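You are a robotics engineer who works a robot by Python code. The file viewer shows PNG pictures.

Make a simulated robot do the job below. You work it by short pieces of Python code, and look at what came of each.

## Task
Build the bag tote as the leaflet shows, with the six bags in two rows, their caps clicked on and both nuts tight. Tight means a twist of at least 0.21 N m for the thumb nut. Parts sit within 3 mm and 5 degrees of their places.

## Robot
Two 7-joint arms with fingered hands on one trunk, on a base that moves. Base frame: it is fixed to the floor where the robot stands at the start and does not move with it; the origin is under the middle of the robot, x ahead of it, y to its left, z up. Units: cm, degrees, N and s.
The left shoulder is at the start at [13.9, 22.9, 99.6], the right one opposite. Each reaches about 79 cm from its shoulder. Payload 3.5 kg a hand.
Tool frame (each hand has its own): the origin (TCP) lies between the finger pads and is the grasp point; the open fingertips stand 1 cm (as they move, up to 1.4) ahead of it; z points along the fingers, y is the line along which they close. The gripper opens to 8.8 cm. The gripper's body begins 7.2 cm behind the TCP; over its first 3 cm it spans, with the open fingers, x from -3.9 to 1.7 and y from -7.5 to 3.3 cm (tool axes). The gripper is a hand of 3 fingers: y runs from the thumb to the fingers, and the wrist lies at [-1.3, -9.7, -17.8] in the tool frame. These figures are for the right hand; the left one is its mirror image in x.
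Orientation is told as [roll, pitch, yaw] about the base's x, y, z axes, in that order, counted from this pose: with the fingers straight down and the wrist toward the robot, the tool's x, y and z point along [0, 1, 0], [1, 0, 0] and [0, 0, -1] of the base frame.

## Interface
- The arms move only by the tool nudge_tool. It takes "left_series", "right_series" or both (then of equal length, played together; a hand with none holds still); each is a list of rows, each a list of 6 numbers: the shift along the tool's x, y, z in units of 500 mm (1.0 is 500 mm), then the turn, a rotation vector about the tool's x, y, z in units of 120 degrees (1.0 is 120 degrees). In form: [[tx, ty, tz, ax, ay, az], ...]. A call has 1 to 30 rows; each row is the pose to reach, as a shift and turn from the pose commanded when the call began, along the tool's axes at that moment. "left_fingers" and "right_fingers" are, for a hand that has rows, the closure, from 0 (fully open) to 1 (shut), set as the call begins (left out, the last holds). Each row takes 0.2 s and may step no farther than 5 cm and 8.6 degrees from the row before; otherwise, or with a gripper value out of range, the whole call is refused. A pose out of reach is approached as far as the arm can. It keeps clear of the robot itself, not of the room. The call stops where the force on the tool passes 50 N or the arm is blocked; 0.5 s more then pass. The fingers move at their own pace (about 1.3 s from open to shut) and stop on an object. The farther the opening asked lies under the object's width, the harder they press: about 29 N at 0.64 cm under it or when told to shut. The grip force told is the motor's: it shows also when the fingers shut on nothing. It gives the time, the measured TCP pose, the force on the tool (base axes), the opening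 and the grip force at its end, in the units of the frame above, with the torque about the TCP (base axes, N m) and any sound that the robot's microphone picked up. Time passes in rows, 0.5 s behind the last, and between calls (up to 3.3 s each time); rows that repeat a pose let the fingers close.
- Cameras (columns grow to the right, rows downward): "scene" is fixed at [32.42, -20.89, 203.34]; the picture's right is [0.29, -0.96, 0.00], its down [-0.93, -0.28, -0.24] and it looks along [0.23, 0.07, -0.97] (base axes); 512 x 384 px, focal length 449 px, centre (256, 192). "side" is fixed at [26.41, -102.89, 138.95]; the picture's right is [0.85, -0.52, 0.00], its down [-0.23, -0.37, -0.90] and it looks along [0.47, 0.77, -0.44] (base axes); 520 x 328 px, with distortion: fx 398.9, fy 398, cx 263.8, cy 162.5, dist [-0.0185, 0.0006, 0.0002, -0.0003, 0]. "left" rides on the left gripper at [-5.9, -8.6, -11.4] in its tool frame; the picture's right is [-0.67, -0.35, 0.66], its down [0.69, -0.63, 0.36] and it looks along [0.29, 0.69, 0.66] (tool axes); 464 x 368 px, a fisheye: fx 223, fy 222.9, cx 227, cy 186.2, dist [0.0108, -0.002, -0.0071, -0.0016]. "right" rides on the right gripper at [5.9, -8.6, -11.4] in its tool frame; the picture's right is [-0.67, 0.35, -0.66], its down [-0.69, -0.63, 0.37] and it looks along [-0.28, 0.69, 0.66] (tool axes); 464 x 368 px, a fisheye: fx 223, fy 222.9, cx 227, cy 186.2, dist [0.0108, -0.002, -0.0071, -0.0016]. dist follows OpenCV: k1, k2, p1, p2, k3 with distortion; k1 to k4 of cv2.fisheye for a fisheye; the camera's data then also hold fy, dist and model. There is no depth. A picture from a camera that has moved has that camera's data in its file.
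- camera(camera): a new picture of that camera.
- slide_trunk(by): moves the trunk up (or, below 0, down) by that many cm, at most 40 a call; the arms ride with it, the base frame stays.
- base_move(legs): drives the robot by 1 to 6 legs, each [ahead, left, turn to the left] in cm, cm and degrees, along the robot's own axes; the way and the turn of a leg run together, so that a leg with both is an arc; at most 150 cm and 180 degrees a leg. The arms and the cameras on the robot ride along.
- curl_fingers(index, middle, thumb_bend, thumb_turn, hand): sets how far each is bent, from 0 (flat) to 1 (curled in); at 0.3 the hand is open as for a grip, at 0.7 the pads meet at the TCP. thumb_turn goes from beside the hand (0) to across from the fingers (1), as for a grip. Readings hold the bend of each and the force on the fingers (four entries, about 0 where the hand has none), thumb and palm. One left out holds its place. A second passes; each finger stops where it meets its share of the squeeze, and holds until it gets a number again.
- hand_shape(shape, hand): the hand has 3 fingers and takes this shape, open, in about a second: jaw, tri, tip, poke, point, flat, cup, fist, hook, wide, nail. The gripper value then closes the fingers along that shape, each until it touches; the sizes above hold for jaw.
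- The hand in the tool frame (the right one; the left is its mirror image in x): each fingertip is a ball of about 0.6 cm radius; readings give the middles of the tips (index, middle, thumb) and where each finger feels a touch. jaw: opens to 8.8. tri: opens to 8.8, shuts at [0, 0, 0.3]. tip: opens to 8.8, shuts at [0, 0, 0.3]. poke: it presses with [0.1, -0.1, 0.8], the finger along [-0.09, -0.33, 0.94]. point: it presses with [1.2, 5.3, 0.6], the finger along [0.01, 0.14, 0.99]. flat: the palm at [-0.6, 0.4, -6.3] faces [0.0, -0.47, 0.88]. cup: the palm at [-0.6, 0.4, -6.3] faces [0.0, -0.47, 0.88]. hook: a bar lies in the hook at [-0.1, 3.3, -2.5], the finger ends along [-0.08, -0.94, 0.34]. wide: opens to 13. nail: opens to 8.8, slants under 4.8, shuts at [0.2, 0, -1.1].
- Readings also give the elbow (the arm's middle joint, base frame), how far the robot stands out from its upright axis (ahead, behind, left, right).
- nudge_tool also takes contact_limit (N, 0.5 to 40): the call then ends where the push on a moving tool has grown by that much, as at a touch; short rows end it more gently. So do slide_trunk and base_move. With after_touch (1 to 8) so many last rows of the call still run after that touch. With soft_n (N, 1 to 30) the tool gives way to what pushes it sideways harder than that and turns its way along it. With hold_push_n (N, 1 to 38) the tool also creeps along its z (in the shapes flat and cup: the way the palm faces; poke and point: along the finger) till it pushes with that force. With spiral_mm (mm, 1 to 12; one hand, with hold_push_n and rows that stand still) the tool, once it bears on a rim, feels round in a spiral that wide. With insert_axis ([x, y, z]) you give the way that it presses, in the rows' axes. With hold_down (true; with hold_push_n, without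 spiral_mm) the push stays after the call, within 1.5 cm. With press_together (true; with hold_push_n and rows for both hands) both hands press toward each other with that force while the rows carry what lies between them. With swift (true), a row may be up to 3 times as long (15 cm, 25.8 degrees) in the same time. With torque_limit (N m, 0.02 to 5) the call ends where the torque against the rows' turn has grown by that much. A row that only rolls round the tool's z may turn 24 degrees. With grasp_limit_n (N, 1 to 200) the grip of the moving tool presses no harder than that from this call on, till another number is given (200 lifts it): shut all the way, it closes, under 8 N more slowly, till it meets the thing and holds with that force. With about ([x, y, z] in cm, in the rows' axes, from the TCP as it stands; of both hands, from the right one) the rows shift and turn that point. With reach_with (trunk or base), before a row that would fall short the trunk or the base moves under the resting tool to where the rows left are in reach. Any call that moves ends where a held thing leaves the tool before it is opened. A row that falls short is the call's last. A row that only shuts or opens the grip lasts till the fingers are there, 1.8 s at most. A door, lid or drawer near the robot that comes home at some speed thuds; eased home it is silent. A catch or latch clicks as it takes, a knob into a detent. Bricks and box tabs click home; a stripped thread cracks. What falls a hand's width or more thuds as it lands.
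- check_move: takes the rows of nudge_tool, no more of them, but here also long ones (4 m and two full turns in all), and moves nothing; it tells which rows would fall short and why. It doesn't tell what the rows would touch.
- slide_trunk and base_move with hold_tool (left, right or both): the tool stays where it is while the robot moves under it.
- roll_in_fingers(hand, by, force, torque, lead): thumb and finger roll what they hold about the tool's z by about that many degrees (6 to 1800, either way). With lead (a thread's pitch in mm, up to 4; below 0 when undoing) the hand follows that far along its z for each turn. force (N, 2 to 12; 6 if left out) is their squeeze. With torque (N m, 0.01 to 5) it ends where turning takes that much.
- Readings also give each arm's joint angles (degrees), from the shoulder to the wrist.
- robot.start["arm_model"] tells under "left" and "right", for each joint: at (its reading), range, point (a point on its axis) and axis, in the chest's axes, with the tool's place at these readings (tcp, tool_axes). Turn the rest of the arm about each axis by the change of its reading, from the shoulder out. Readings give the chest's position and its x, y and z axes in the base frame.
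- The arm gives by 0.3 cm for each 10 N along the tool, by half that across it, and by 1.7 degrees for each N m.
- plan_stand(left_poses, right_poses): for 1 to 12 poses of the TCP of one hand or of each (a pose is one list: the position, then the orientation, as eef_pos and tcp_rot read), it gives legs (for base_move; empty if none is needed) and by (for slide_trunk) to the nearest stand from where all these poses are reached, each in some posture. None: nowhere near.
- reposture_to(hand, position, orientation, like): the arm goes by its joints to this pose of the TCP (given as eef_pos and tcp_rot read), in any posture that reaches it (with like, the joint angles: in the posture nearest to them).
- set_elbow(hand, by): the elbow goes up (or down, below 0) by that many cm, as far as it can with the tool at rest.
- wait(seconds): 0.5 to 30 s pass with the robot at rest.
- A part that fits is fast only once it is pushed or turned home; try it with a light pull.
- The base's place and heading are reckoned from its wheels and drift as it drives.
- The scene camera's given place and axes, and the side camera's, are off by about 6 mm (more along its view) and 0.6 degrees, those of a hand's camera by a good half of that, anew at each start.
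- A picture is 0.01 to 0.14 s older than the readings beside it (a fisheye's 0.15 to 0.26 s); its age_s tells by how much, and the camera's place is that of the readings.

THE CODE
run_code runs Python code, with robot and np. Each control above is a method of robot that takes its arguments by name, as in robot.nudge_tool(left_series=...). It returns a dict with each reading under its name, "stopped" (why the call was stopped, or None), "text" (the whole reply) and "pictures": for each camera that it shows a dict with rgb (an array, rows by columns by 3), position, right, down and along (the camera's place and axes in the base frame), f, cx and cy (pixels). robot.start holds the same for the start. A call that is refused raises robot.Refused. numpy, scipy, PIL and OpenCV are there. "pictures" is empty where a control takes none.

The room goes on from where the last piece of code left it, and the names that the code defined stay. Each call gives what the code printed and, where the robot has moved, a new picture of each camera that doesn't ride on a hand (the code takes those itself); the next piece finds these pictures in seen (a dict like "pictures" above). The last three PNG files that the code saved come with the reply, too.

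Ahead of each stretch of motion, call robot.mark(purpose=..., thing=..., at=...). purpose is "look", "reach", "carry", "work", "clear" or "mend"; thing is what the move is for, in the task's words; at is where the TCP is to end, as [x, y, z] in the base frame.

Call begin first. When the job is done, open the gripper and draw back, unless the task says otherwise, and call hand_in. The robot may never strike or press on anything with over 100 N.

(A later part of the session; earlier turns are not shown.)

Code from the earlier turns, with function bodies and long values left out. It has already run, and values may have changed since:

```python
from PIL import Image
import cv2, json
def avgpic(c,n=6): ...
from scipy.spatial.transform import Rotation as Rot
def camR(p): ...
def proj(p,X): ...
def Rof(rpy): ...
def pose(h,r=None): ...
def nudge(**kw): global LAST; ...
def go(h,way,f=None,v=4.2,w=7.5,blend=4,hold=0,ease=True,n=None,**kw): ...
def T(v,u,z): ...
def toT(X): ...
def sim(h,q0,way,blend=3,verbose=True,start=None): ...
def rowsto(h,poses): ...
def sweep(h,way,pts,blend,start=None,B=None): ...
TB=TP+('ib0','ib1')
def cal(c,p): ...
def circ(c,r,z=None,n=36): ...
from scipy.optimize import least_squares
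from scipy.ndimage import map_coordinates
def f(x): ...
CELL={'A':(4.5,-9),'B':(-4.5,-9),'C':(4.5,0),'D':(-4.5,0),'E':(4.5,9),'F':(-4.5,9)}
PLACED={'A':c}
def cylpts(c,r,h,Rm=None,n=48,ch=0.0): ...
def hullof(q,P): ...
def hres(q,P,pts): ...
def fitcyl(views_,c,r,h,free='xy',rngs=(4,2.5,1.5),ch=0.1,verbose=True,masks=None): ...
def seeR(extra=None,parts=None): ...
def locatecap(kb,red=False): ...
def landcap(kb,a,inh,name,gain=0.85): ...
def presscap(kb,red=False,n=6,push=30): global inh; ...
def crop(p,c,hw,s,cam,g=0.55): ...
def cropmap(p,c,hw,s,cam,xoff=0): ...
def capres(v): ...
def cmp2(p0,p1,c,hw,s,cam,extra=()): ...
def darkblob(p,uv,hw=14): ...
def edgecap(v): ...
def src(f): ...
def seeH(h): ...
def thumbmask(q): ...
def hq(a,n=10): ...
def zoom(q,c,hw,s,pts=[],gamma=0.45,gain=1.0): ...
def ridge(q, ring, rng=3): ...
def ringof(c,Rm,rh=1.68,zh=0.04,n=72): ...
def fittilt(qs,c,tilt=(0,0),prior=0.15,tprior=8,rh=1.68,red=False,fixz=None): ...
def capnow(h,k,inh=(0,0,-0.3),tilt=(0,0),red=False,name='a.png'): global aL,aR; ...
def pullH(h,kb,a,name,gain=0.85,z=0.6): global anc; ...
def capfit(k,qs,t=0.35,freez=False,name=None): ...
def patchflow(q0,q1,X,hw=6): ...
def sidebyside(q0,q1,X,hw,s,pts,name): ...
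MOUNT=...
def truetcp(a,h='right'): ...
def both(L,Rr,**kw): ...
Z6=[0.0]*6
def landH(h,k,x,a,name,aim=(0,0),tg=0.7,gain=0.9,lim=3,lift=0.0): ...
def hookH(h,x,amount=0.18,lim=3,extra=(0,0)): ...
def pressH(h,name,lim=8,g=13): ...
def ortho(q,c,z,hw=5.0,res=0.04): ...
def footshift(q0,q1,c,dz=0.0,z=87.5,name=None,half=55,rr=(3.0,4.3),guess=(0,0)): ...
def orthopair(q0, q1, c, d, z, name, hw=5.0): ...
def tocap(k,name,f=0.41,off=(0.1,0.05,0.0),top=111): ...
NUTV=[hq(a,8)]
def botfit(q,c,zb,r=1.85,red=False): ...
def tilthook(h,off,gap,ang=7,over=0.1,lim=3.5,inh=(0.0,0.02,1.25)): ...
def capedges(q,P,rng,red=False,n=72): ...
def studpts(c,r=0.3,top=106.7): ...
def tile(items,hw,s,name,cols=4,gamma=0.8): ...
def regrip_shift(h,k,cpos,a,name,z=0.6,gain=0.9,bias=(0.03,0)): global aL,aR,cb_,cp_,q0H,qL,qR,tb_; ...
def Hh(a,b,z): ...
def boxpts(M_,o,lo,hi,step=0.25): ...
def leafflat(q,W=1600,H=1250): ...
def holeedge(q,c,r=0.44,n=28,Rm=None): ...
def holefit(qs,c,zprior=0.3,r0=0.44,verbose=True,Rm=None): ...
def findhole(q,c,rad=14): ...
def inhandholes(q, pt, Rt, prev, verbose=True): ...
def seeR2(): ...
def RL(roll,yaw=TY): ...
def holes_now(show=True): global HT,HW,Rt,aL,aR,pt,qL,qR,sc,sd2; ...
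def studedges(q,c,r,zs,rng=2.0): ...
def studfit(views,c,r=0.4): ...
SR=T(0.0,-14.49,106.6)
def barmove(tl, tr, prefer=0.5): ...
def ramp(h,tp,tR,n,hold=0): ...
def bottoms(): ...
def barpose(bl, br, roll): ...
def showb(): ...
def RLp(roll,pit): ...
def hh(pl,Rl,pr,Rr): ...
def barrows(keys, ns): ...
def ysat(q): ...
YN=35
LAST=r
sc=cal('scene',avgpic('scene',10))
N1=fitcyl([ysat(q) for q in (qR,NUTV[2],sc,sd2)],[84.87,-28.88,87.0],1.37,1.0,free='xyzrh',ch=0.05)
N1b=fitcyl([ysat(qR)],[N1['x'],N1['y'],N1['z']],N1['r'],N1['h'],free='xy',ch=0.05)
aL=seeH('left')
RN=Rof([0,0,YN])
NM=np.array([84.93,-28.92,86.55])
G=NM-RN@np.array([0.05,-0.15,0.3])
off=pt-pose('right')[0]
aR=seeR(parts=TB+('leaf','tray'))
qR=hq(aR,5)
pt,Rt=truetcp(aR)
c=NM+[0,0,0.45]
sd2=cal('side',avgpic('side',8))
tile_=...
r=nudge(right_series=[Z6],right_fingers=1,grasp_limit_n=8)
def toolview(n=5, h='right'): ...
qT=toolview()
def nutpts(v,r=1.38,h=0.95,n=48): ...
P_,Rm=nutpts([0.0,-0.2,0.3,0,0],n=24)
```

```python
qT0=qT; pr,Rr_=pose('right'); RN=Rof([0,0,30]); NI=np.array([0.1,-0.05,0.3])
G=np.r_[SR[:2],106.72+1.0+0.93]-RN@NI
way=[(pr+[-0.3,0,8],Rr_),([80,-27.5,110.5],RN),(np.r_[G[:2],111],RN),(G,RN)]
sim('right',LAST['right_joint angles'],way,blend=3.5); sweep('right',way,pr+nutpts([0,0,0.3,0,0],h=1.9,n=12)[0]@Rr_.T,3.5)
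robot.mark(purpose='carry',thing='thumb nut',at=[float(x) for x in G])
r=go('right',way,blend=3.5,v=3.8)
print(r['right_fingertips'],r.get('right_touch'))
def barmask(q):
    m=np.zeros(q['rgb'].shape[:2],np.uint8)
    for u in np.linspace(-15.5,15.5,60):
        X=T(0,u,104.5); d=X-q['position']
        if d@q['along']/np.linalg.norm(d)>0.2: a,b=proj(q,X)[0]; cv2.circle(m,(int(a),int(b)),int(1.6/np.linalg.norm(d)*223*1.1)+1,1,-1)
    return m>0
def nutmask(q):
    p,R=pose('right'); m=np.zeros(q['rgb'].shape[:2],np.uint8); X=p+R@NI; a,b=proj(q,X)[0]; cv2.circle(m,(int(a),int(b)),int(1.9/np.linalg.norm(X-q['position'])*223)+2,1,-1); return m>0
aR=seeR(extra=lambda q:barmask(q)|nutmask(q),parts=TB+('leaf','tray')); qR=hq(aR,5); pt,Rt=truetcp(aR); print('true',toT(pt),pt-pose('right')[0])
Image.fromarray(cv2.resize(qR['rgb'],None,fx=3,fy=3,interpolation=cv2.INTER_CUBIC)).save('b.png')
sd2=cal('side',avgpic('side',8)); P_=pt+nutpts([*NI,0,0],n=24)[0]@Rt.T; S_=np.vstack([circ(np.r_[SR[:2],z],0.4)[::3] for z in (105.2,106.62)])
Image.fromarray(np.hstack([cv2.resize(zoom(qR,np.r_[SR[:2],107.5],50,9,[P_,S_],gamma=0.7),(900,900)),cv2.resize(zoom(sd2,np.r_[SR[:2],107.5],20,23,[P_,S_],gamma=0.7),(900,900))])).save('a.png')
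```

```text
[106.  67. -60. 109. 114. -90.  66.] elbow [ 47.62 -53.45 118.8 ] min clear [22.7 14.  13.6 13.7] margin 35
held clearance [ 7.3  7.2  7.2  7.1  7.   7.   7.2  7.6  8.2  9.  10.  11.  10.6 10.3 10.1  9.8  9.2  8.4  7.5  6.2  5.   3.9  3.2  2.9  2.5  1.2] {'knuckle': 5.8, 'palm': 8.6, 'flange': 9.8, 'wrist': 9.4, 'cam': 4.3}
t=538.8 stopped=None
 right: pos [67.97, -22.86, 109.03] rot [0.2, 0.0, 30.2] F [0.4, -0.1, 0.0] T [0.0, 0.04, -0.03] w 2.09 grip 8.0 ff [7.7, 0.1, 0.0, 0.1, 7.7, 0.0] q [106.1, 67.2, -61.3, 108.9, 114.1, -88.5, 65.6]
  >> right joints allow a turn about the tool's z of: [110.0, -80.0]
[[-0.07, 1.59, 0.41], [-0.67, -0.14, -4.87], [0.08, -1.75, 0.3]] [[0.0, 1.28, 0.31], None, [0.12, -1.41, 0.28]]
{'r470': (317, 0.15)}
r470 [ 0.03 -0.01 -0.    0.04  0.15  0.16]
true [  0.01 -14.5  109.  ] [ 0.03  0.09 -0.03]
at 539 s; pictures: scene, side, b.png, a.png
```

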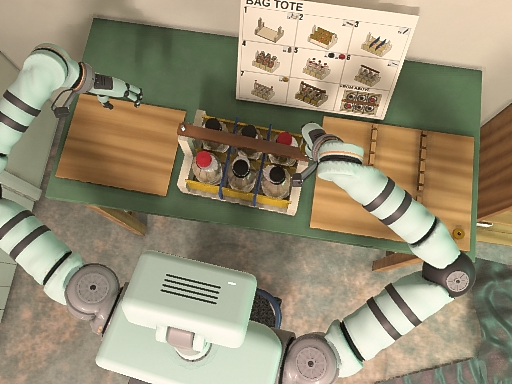

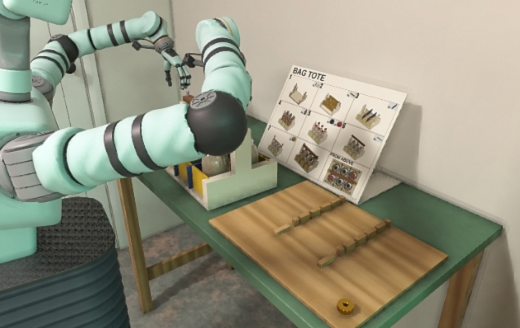

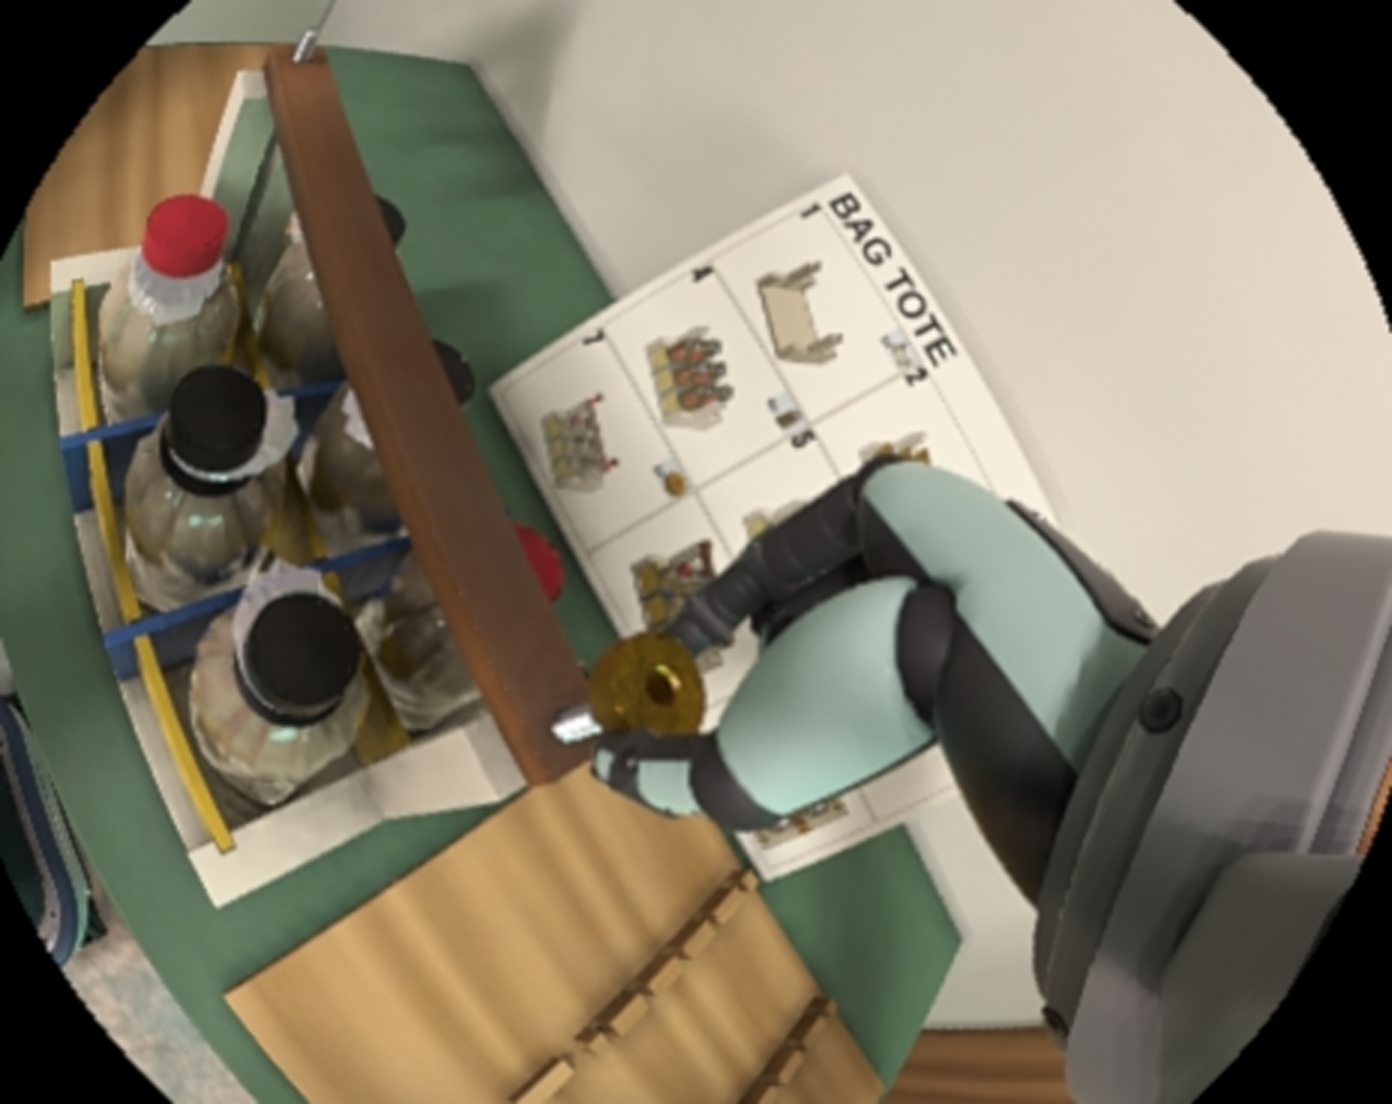

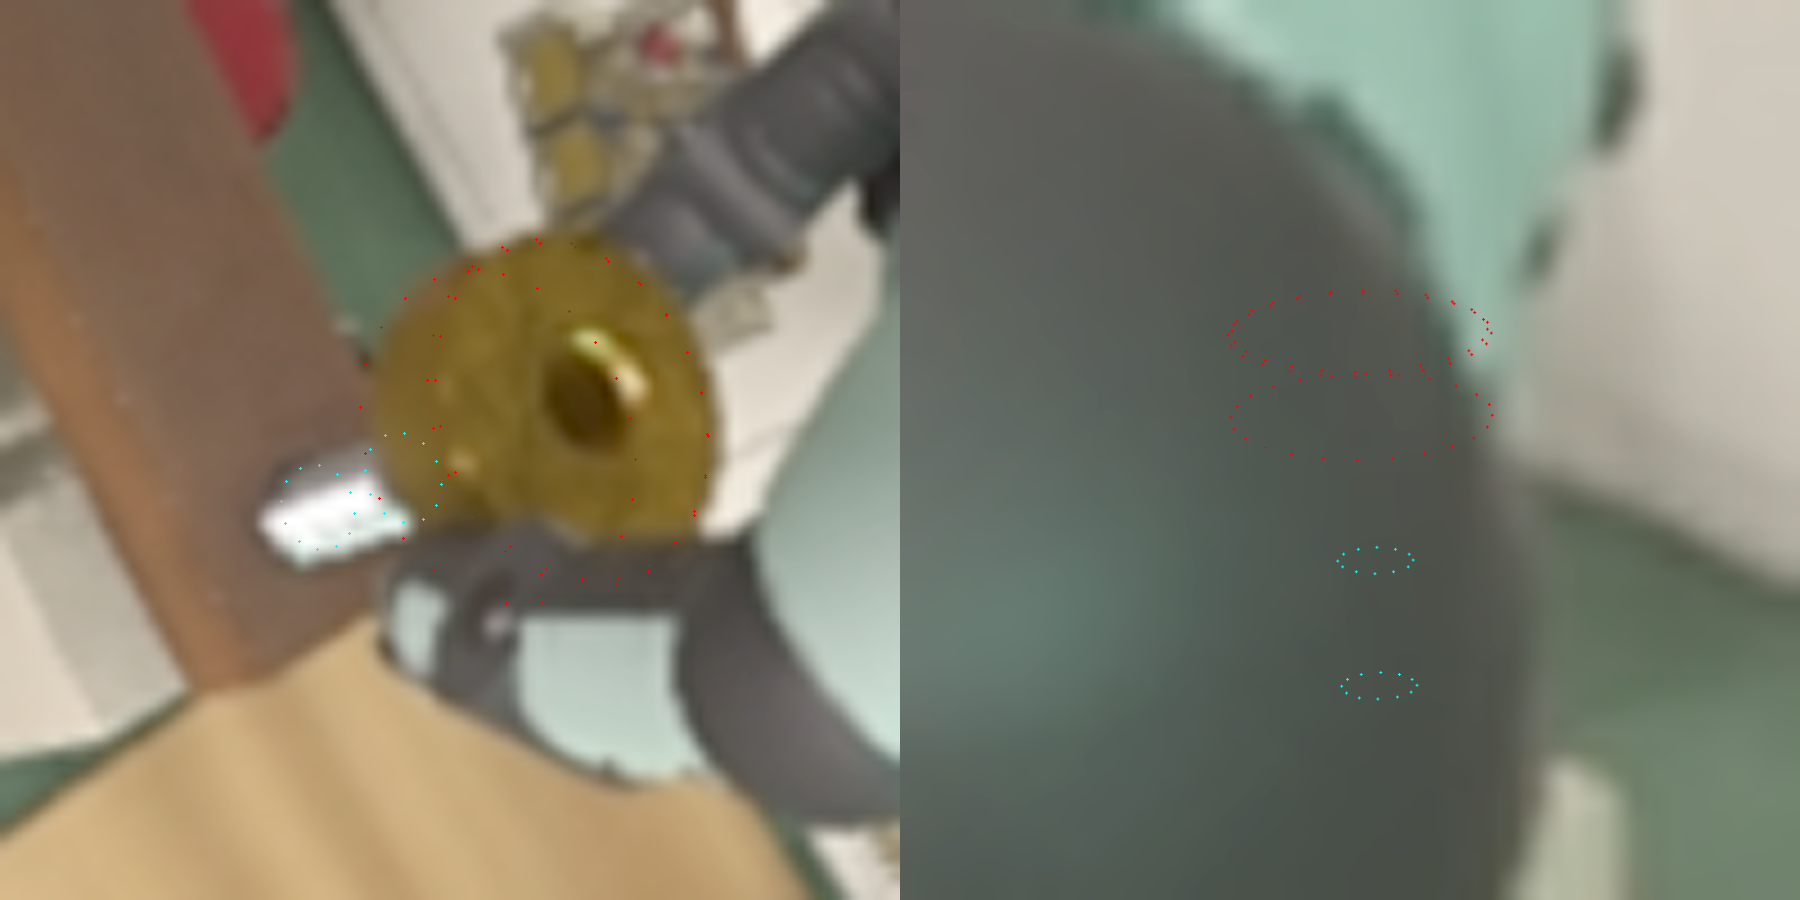

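```python
def yedges(q,P,rng=2.5,n=60):
    V,eq=hullof(q,P); V=np.vstack([V,V[:1]]); s=np.r_[0,np.cumsum(np.linalg.norm(np.diff(V,axis=0),axis=1))]
    t=np.linspace(0,s[-1],n,endpoint=False); X=np.c_[np.interp(t,s,V[:,0]),np.interp(t,s,V[:,1])]
    N=np.roll(X,-1,0)-np.roll(X,1,0); N=np.c_[N[:,1],-N[:,0]]; N/=np.linalg.norm(N,axis=1)[:,None]; N*=np.sign(((X-X.mean(0))*N).sum(1))[:,None]
    f=q['rgb'].astype(float); d=np.arange(-rng,rng+.01,0.1); out=[]
    for x,nn in zip(X,N):
        Q=x+d[:,None]*nn; v=np.stack([map_coordinates(f[...,k],[Q[:,1],Q[:,0]],order=1) for k in range(3)],-1)
        a,b=v[:4].mean(0),v[-4:].mean(0); sa=(a[1]-a[2])/(a[1]+8); sb=(b[1]-b[2])/(b[1]+8)
        if sa<0.45 or sb>0.42 or np.linalg.norm(a-b)<20: continue
        if abs(b[0]-b[2])<14 and b.mean()<110 and nn[1]>0.3: continue   # the thumb in front
        w=(v-a)@(b-a)/((b-a)@(b-a)); i=np.argmax(w>0.5)
        if i>0: out.append(Q[i-1]+(Q[i]-Q[i-1])*(0.5-w[i-1])/(w[i]-w[i-1]))
    return np.array(out).reshape(-1,2)
def nutfit(q,v0,z=0.3,tilt=True,r=1.38,h=0.95,freerh=False):
    v=np.r_[v0[:2],z,v0[3:5],r,h]
    for rg in (4,3,2.5):
        pts=yedges(q,nutpts(v,v[5],v[6])[0],rg)
        s=least_squares(lambda x:np.r_[hres(q,nutpts(x,x[5],x[6])[0],pts),(x[2]-z)*30,x[3]*(10 if tilt else 300),x[4]*(3 if tilt else 300),(x[5]-r)*(3 if freerh else 40),(x[6]-h)*(2 if freerh else 40)],v,loss='soft_l1',f_scale=0.4,x_scale=0.1); v=s.x
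    print('nut',v[:3],'tilt',np.degrees(v[3:5]),'r,h',v[5:],len(pts),round(float(np.median(np.abs(s.fun))),2)); return v,pts
qT=toolview(10)
v0,p0_=nutfit(qT0,[0.1,0,0.3,0,0],tilt=False,freerh=True)
v1,p1_=nutfit(qT,v0,tilt=False,freerh=True); v2,p1_=nutfit(qT,v0,tilt=True,r=v0[5],h=v0[6])
aL=seeH('left'); qL=hq(aL,10)
P_=pt+nutpts(v2,v2[5],v2[6],n=24)[0]@Rt.T
ims=[zoom(qT0,[0,0,0.3],30,10,[nutpts(v0,v0[5],v0[6],n=24)[0]],gamma=0.7),zoom(qT,[0,0,0.3],30,10,[nutpts(v2,v2[5],v2[6],n=24)[0]],gamma=0.7),zoom(qL,np.r_[SR[:2],107.5],15,20,[P_[::2],S_],gamma=0.7)]
Image.fromarray(np.hstack(ims)).save('a.png')
print('nut centre',toT(pt+Rt@v2[:3]))
```

```text
nut [-0.04  0.06  0.3 ] tilt [ 0. -0.] r,h [1.48 0.83] 42 0.15
nut [0.02 0.08 0.3 ] tilt [-0. -0.] r,h [1.43 0.91] 43 0.1
nut [-0.01  0.05  0.3 ] tilt [-1.01  2.19] r,h [1.48 0.83] 41 0.16
{'l471': (220, 0.2)}
l471 [-0.01  0.33 -0.16 -0.06 -0.09  0.01]
nut centre [  0.06 -14.48 108.7 ]
at 539 s; pictures: a.png
```

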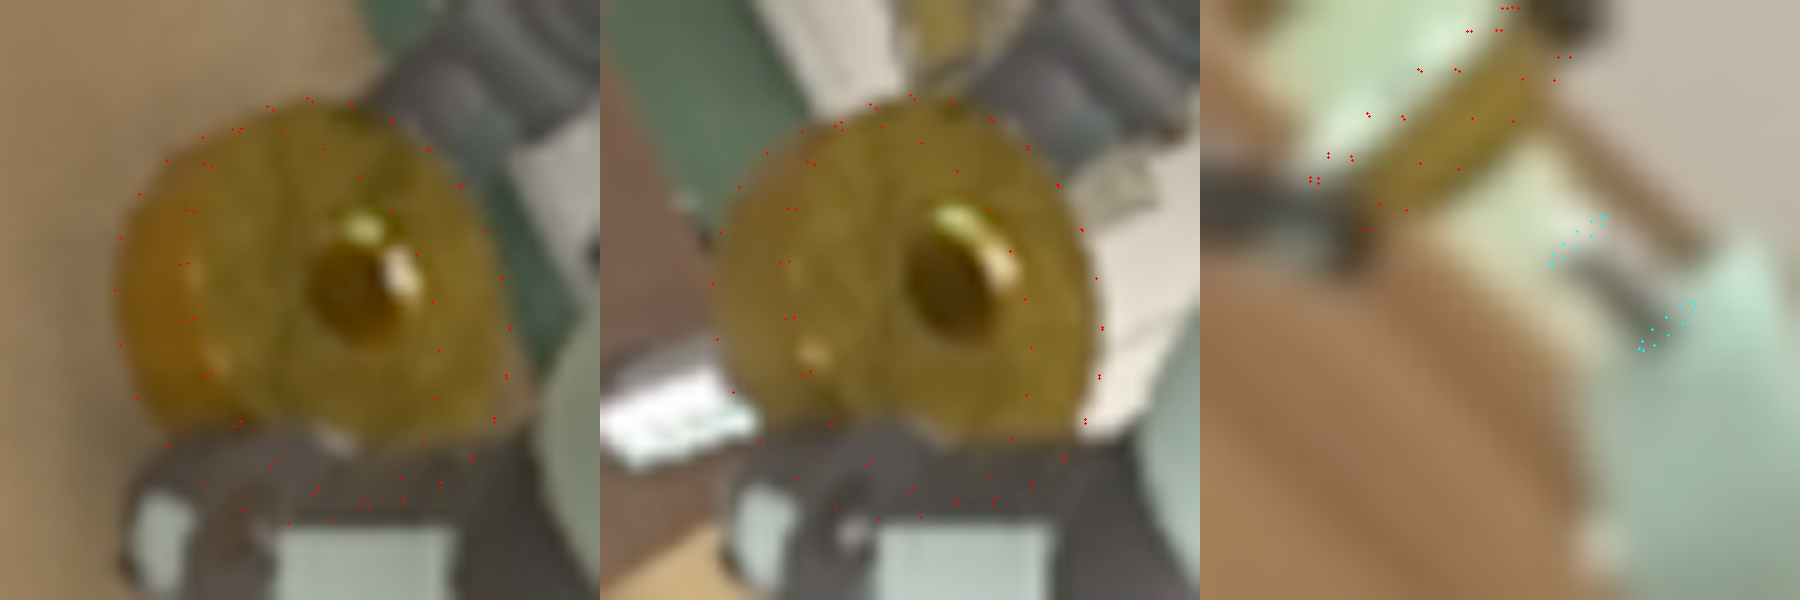

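```python
def upright(q,c,half,px=900,gamma=0.8):
    # view turned so that the vertical stands upright, centred on c
    d=np.array(c)-q['position']; d/=np.linalg.norm(d); rt=np.cross(d,[0,0,1.]); rt/=np.linalg.norm(rt); up=np.cross(rt,d); s=np.linspace(-half,half,px); A,B=np.meshgrid(s,-s)
    U=proj(q,np.array(c)+A.reshape(-1,1)*rt+B.reshape(-1,1)*up).reshape(px,px,2).astype(np.float32)
    im=cv2.remap(q['rgb'],U[...,0],U[...,1],cv2.INTER_LANCZOS4); im=(255*(im/255.)**gamma).astype(np.uint8)
    def topx(P):
        v=np.atleast_2d(P)-q['position']; v=v*(np.linalg.norm(np.array(c)-q['position'])/(v@d))[:,None]+q['position']-c; return np.c_[(v@rt/half+1)*px/2,(1-v@up/half)*px/2]
    return im,topx
qL=hq(aL,20); im,tp_=upright(qL,np.r_[SR[:2],107.3],4)
im2=im.copy()
for P,col in ((P_,(255,0,0)),(S_,(0,255,255))):
    for u,v in tp_(P): cv2.circle(im2,(int(u),int(v)),2,col,-1)
Image.fromarray(np.hstack([im,im2])).save('a.png')
sd2=cal('side',avgpic('side',20)); sc=cal('scene',avgpic('scene',10))
Image.fromarray(np.hstack([upright(sd2,[84.9,-28.9,86],4,600)[0],upright(sc,[84.9,-28.9,86],4,600)[0],upright(sd2,[64.3,-66.8,86.5],4,600)[0]])).save('b.png')
```

```text
at 539 s; pictures: a.png, b.png
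```

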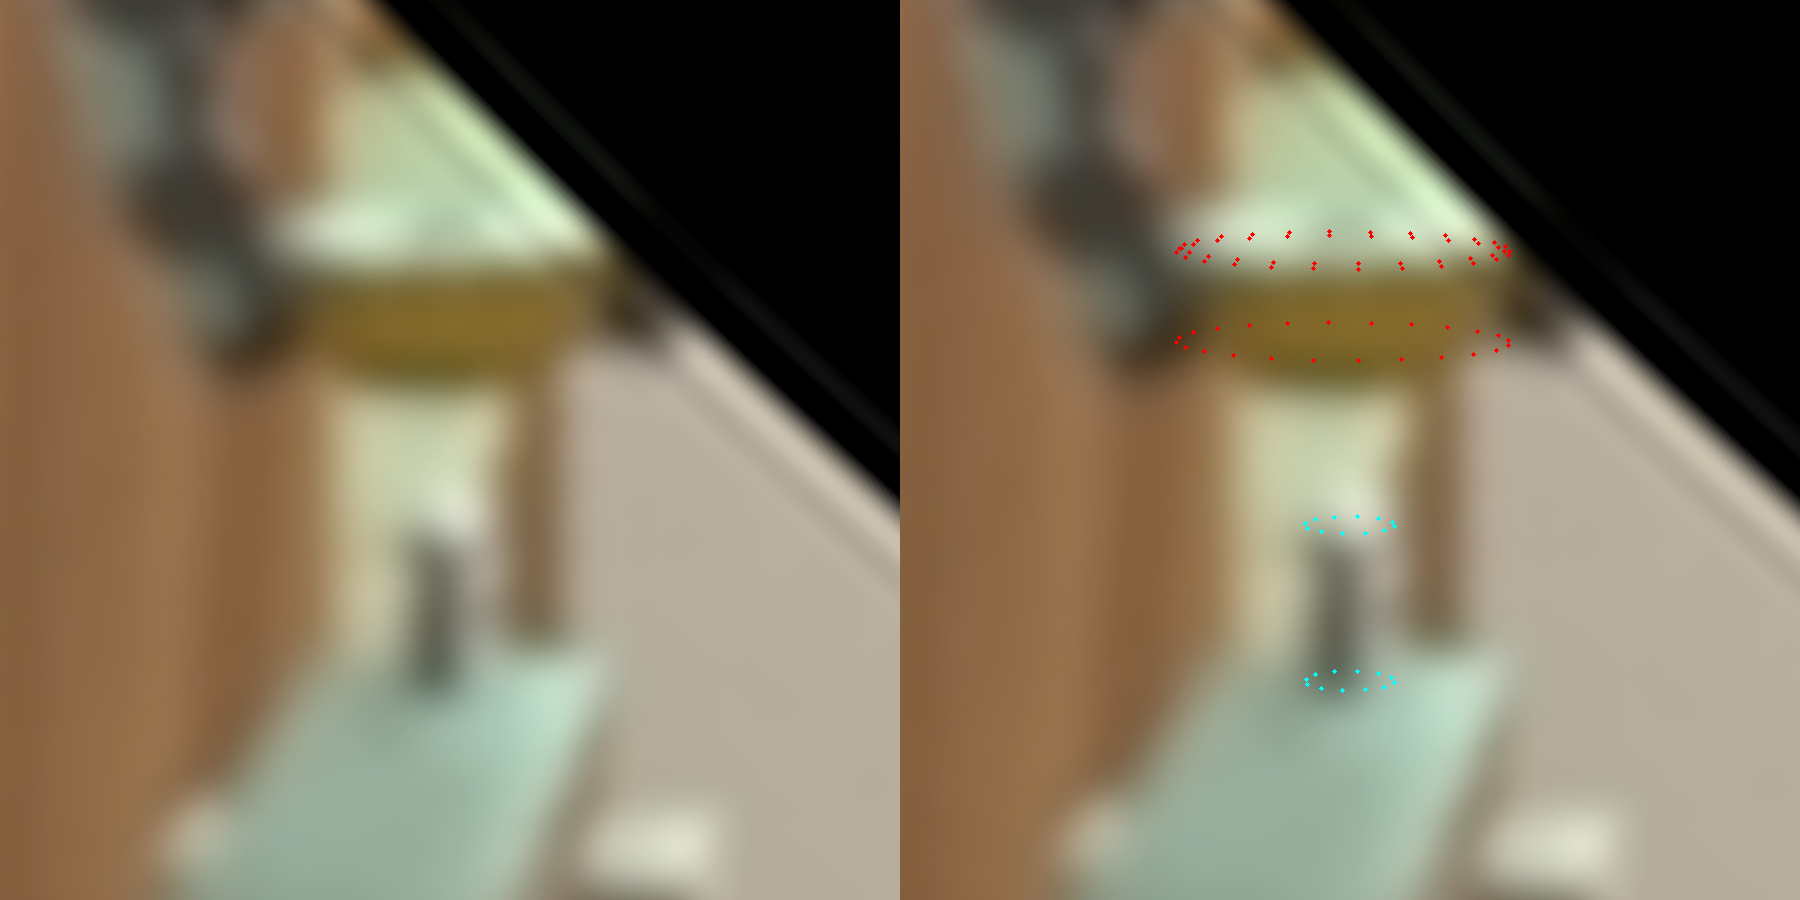

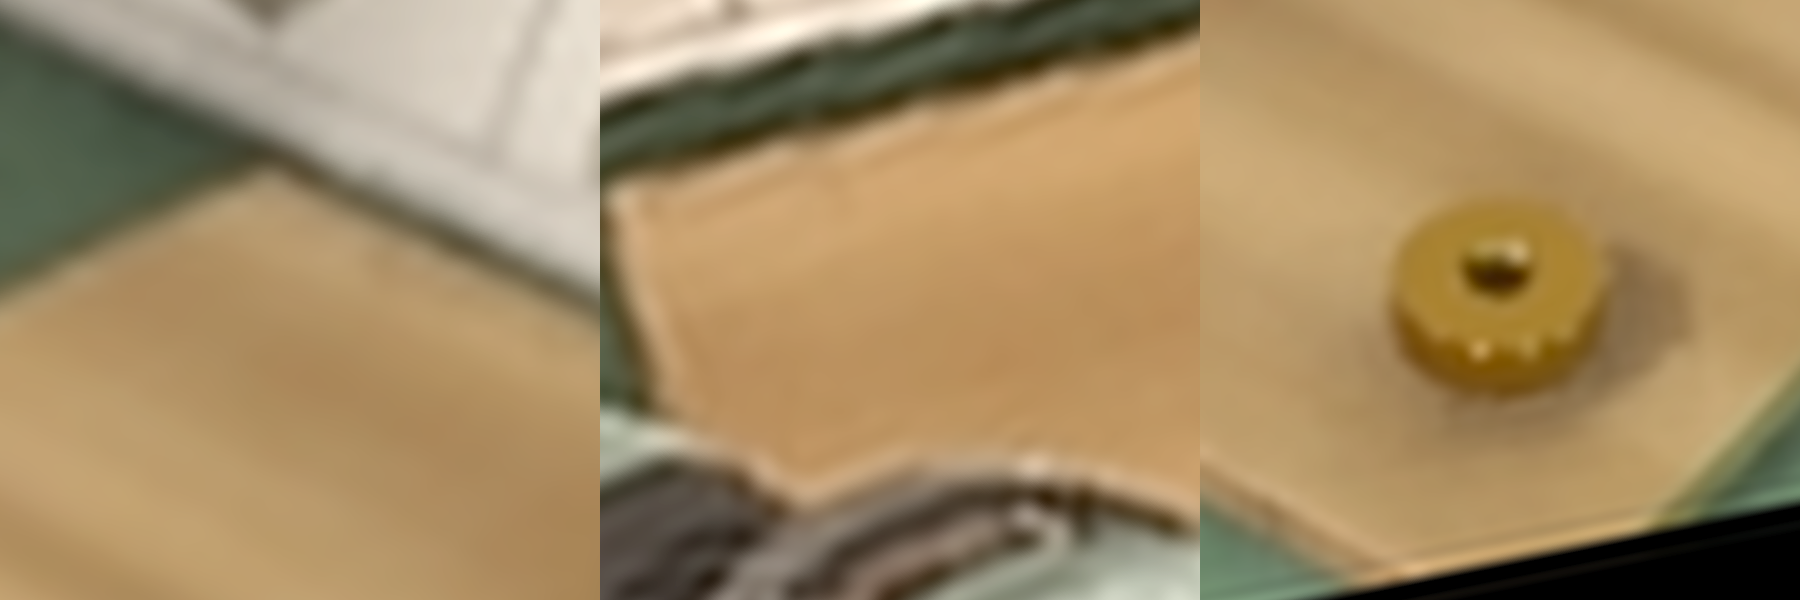

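```python
NI=np.array([0.02,0.02,0.3]); pr,Rr_=pose('right'); d=np.r_[(SR-(pt+Rt@NI))[:2],0]; print(d)
zs=[0.3,0.65,0.9,1.05]+list(np.arange(1.17,2.8,0.14))
robot.mark(purpose='carry',thing='thumb nut',at=[float(x) for x in pr+d-[0,0,1.5]])
r=nudge(right_series=rowsto('right',[(pr+d-[0,0,z],Rr_) for z in zs]),contact_limit=2.5)
print(r['right_fingertips'],r.get('right_touch'))
def nutlook(S,show=True):
    global aR,qR,pt,Rt,qT,qL,aL,vN
    aR=seeR(extra=lambda q:barmask(q)|nutmask(q),parts=TB+('leaf','tray')); qR=hq(aR,8); pt,Rt=truetcp(aR); qT=toolview(8)
    try: vN,_=nutfit(qT,[0,0.05,0.3,0,0],tilt=True,r=1.44,h=0.9)
    except Exception as e: print('nofit',e); vN=np.array([0,0.05,0.3,0,0,1.44,0.9])
    print('TCP',toT(pt),'nut centre',toT(pt+Rt@vN[:3])); qL=hq(aL,15)
    P_=pt+nutpts(vN,vN[5],vN[6],n=24)[0]@Rt.T; S_=np.vstack([circ(np.r_[S[:2],z],0.4)[::3] for z in (105.2,106.7)]); ims=[]
    for q in (qR,qL):
        im,tp_=upright(q,np.r_[S[:2],106.6],3.5)
        for P,col in ((P_,(255,0,0)),(S_,(0,255,255))):
            for u,v in tp_(P): cv2.circle(im,(int(u),int(v)),1,col,-1)
        ims.append(im)
    Image.fromarray(np.hstack(ims)).save('a.png')
nutlook(SR)
```

```text
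[-0.01 -0.02  0.  ]
t=542.0 stopped=stopped in row 14 (right hand): the force on the tool changed by as much as was asked; the commanded pose now lies on the row's line, as far along as the tool got
 right: pos [68.01, -22.77, 107.0] rot [0.2, 0.0, 30.2] F [-0.8, -1.6, 0.8] T [-0.01, -0.03, 0.01] w 2.1 grip 8.2 ff [7.1, 0.1, 0.0, 0.1, 8.4, 0.1] q [103.5, 67.3, -61.7, 110.6, 110.8, -86.3, 65.8]
  >> right joints allow a turn about the tool's z of: [110.0, -80.0] | stopped in row 14 (right hand): the force on the tool changed by as much as was asked; the commanded pose now lies on the row's line, as far along as the tool got
[[0.0, 1.57, 0.29], [-0.67, -0.14, -4.87], [-0.09, -1.98, 0.22]] [[-0.04, 1.2, 0.34], None, [-0.01, -1.54, 0.16]]
{'r472': (322, 0.12)}
r472 [-0.17  0.07  0.02  0.04  0.03  0.1 ]
nut [-0.06  0.02  0.3 ] tilt [-1.02  0.13] r,h [1.44 0.9 ] 41 0.13
TCP [ -0.01 -14.48 106.82] nut centre [  0.03 -14.52 106.52]
at 542 s; pictures: scene, side, a.png
```

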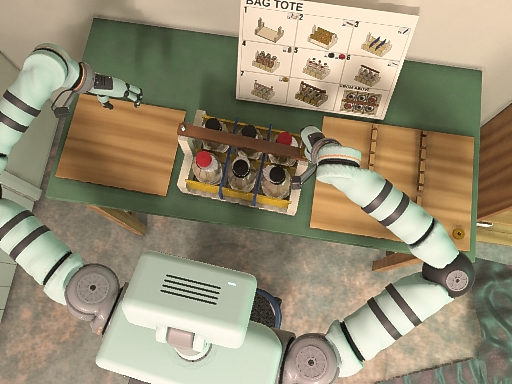

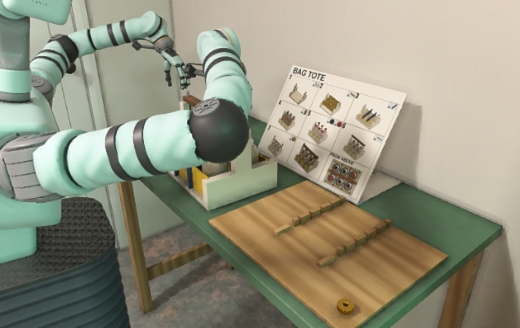

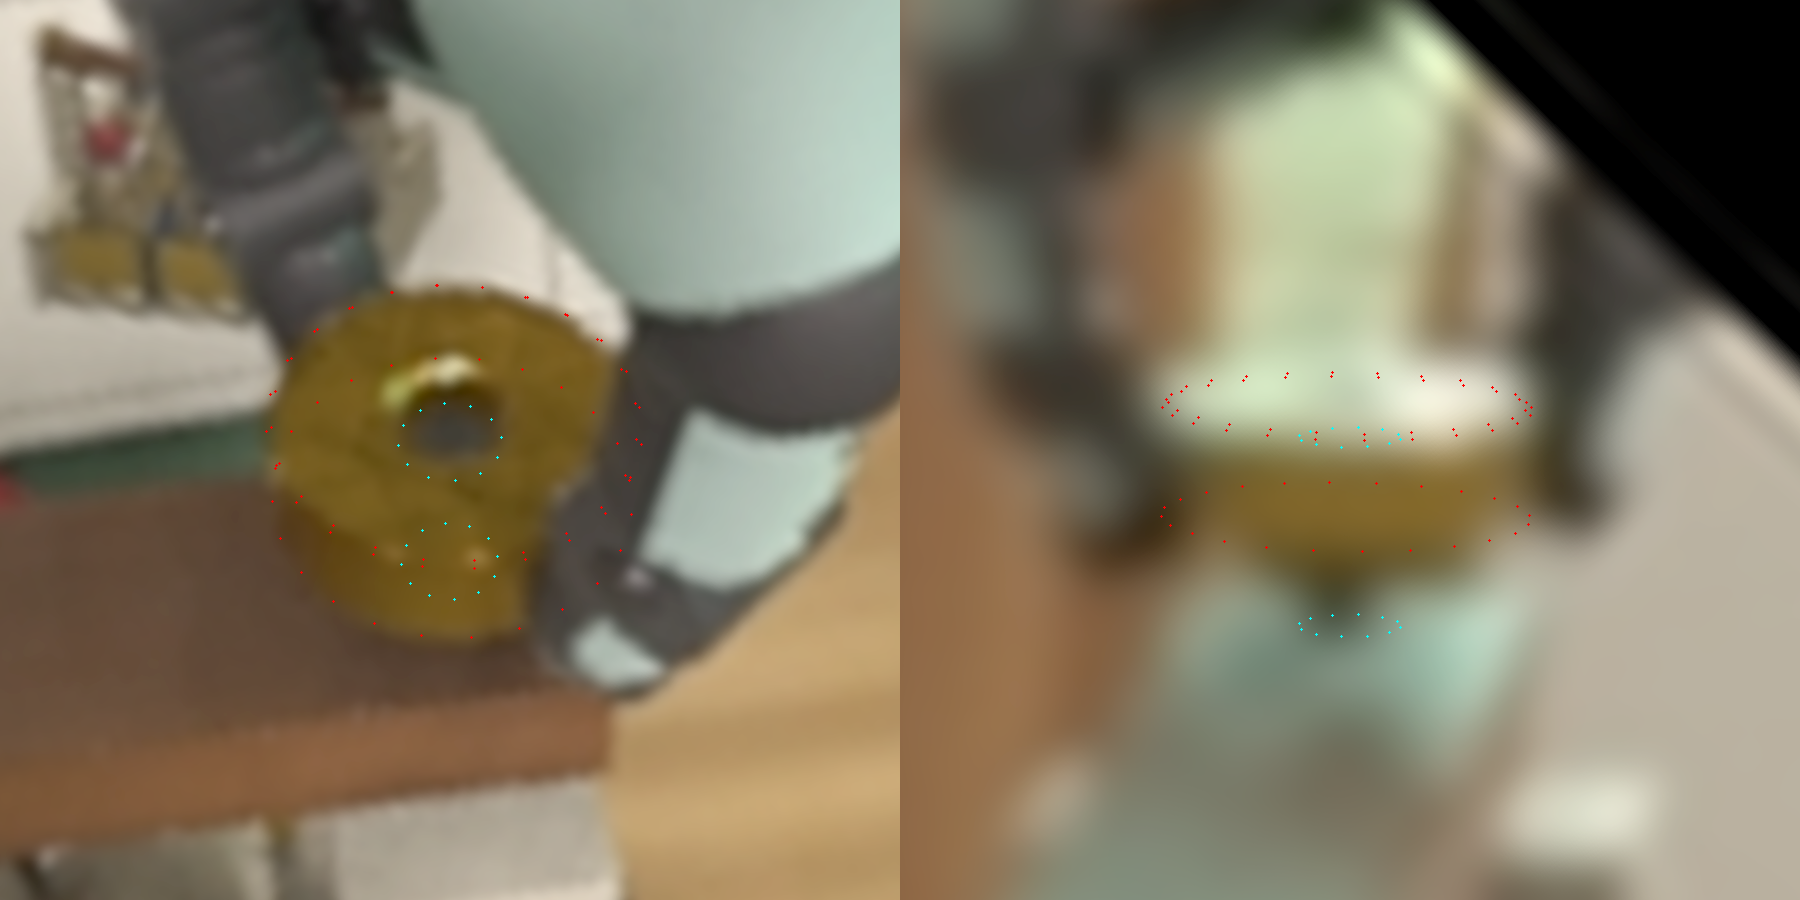

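```python
pr,Rr_=pose('right')
robot.mark(purpose='work',thing='thumb nut',at=[float(x) for x in pr-[0,0,0.3]])
r=robot.roll_in_fingers(hand='right',by=720,force=7,torque=0.3,lead=1.5); LAST=r
print(r['text'][:1800])
nutlook(SR)
```

```text
clock: 580.0
left_eef_pos: [68.02, 21.98, 105.0]
left_tcp_rot: [-0.1, 0.1, -65.1]
left_ft_force: [-0.7, 0.5, 0.0]
left_ft_torque: [0.02, -0.03, 0.0]
left_width: 5.13
left_gripper_force: 0.0
left_shape: jaw
left_bend: [0.48, 0.48, 0.46, 1.0]
left_finger forces: [0.1, 0.0, 0.0, 0.1, 0.1, 0.0]
left_fingertips: [[-0.43, 2.98, 0.45], [0.98, 3.03, 0.26], [-0.03, -3.08, 0.31]]
left_joint angles: [88.3, 91.9, -60.7, 89.0, 154.5, -88.6, -19.6]
left_elbow: [37.51, 38.27, 116.97]
right_eef_pos: [67.96, -22.7, 106.64]
right_tcp_rot: [0.2, 0.1, 30.2]
right_ft_force: [0.5, -0.5, 0.2]
right_ft_torque: [0.01, 0.0, -0.02]
right_width: 2.5
right_gripper_force: 0.1
right_shape: tip
right_bend: [0.58, 0.95, 0.61, 1.0]
right_finger forces: [0.0, 0.0, 0.0, 0.0, 0.1, 0.0]
right_fingertips: [[0.69, 1.9, 0.35], [-0.72, -0.2, -4.19], [-0.84, -2.12, 0.29]]
right_joint angles: [103.2, 67.3, -61.7, 110.9, 110.4, -86.0, 65.9]
right_elbow: [47.61, -53.76, 118.36]
trunk travel left (down, up): [-17.3, 28.2]
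robot x, y, heading: [15.7, -11.58, 0.1]
stands out: [56.4, 23.8, 56.8, 48.2]
chest position: [19.36, -11.74, 109.23]
chest axes: [[0.9773, -0.0038, -0.2117], [0.0037, 1.0, -0.0007], [0.2117, -0.0001, 0.9773]]
fingers rolled: 723.0
strokes: 19
{'r473': (332, 0.14)}
r473 [-0.09  0.02  0.06  0.05  0.12  0.16]
nut [-0.1  -0.07  0.3 ] tilt [-0.11  0.4 ] r,h [1.44 0.9 ] 49 0.17
TCP [  0.02 -14.44 106.54] nut centre [  0.   -14.56 106.24]
at 580 s; pictures: scene, side, a.png
```

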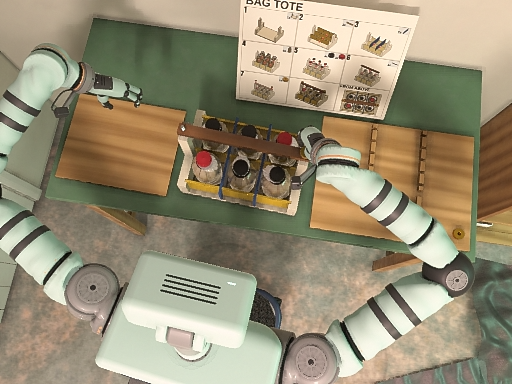

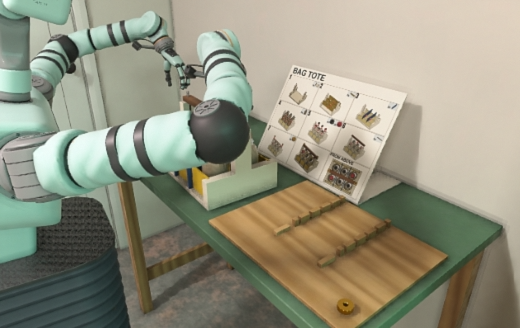

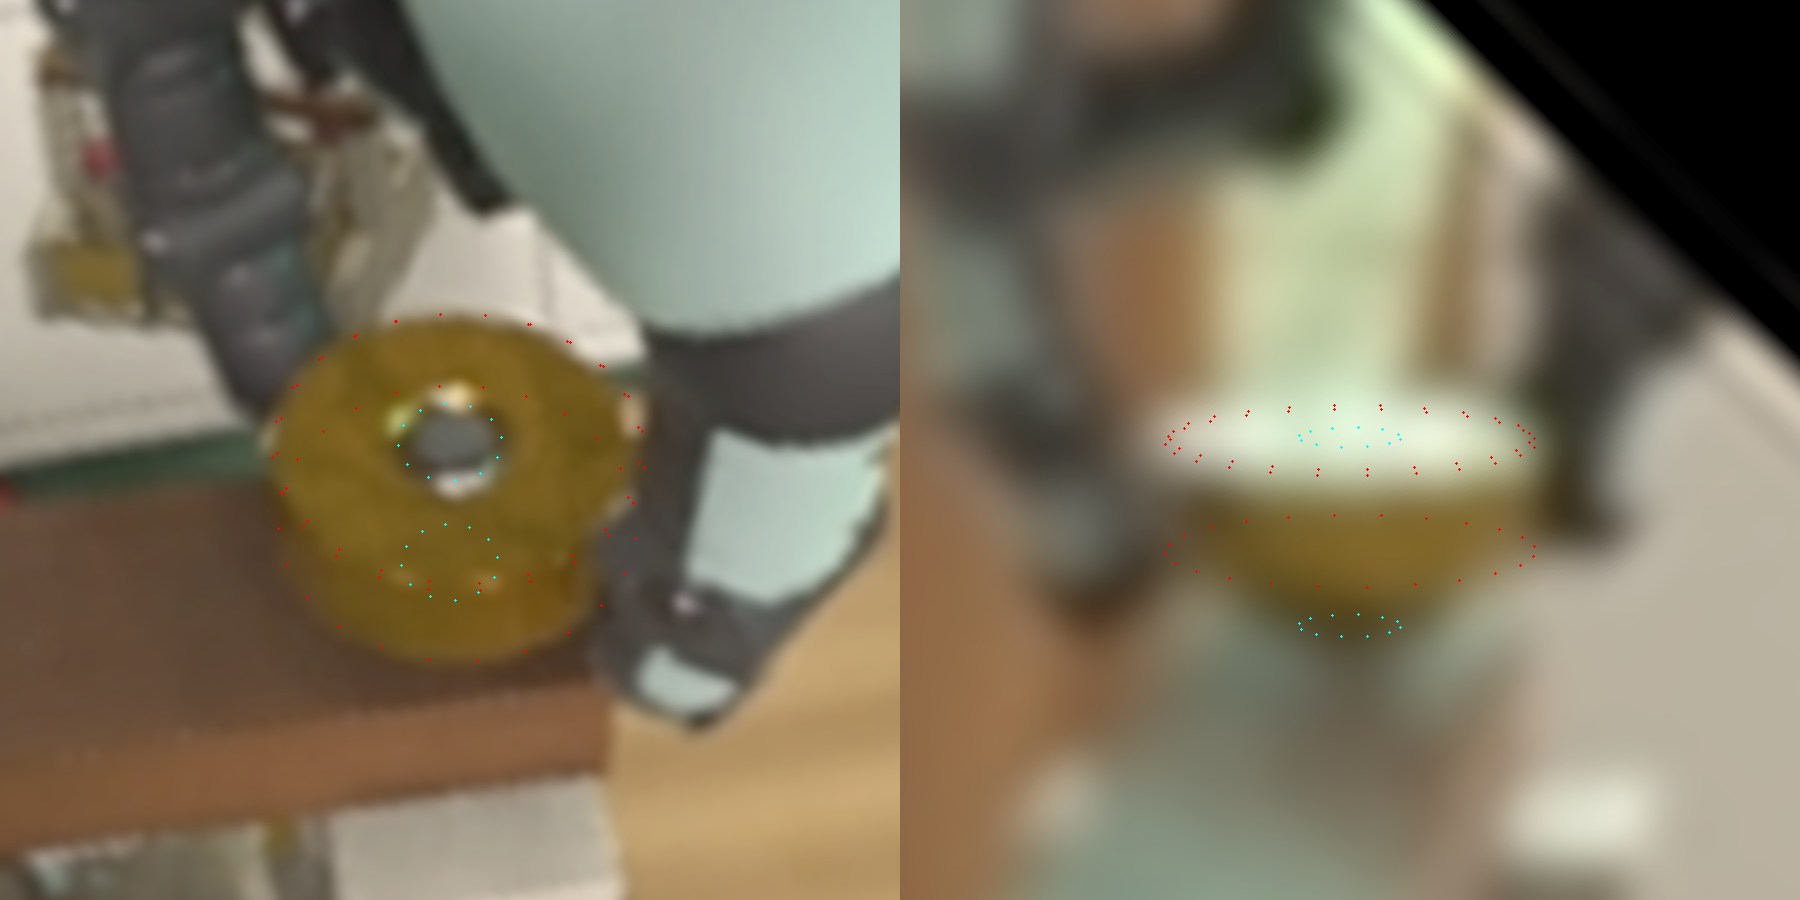

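```python
pr,Rr_=pose('right')
robot.mark(purpose='work',thing='thumb nut',at=[float(x) for x in pr-[0,0,0.3]])
r=robot.roll_in_fingers(hand='right',by=1080,force=7,torque=0.3,lead=1.4); LAST=r
print('\n'.join(l for l in r['text'].split('\n') if not l.startswith('left_')))
nutlook(SR)
```

```text
clock: 646.6
right_eef_pos: [66.86, -23.23, 106.21]
right_tcp_rot: [-0.9, -0.1, -60.2]
right_ft_force: [-0.3, -0.5, 0.2]
right_mean force: [-1.07, -0.17, -0.25]
right_ft_torque: [-0.02, 0.02, -0.01]
right_width: 3.12
right_gripper_force: 0.1
right_shape: tip
right_bend: [0.57, 0.93, 0.55, 1.0]
right_finger forces: [0.0, 0.0, 0.1, 0.0, 0.0, 0.0]
right_fingertips: [[0.0, 1.97, 0.31], [-0.67, -0.42, -3.99], [0.02, -2.1, 0.16]]
right_joint angles: [144.4, 44.2, -112.3, 98.0, 142.3, -114.1, 165.7]
right_elbow: [46.85, -39.26, 131.92]
trunk travel left (down, up): [-17.3, 28.2]
robot x, y, heading: [15.7, -11.58, 0.1]
stands out: [56.2, 23.8, 56.9, 33.7]
chest position: [19.28, -11.71, 109.2]
chest axes: [[0.9773, -0.0039, -0.2118], [0.0037, 1.0, -0.0013], [0.2118, 0.0005, 0.9773]]
fingers rolled: 616.0
strokes: 18
{'r474': (201, 0.18)}
r474 [-0.23 -0.09 -0.02  0.08 -0.12  0.08]
nut [0.86 0.46 0.3 ] tilt [-3.66 -0.52] r,h [1.44 0.9 ] 48 0.13
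TCP [ -1.01 -14.64 106.18] nut centre [ -0.04 -14.68 105.87]
at 647 s; pictures: scene, side, a.png
```

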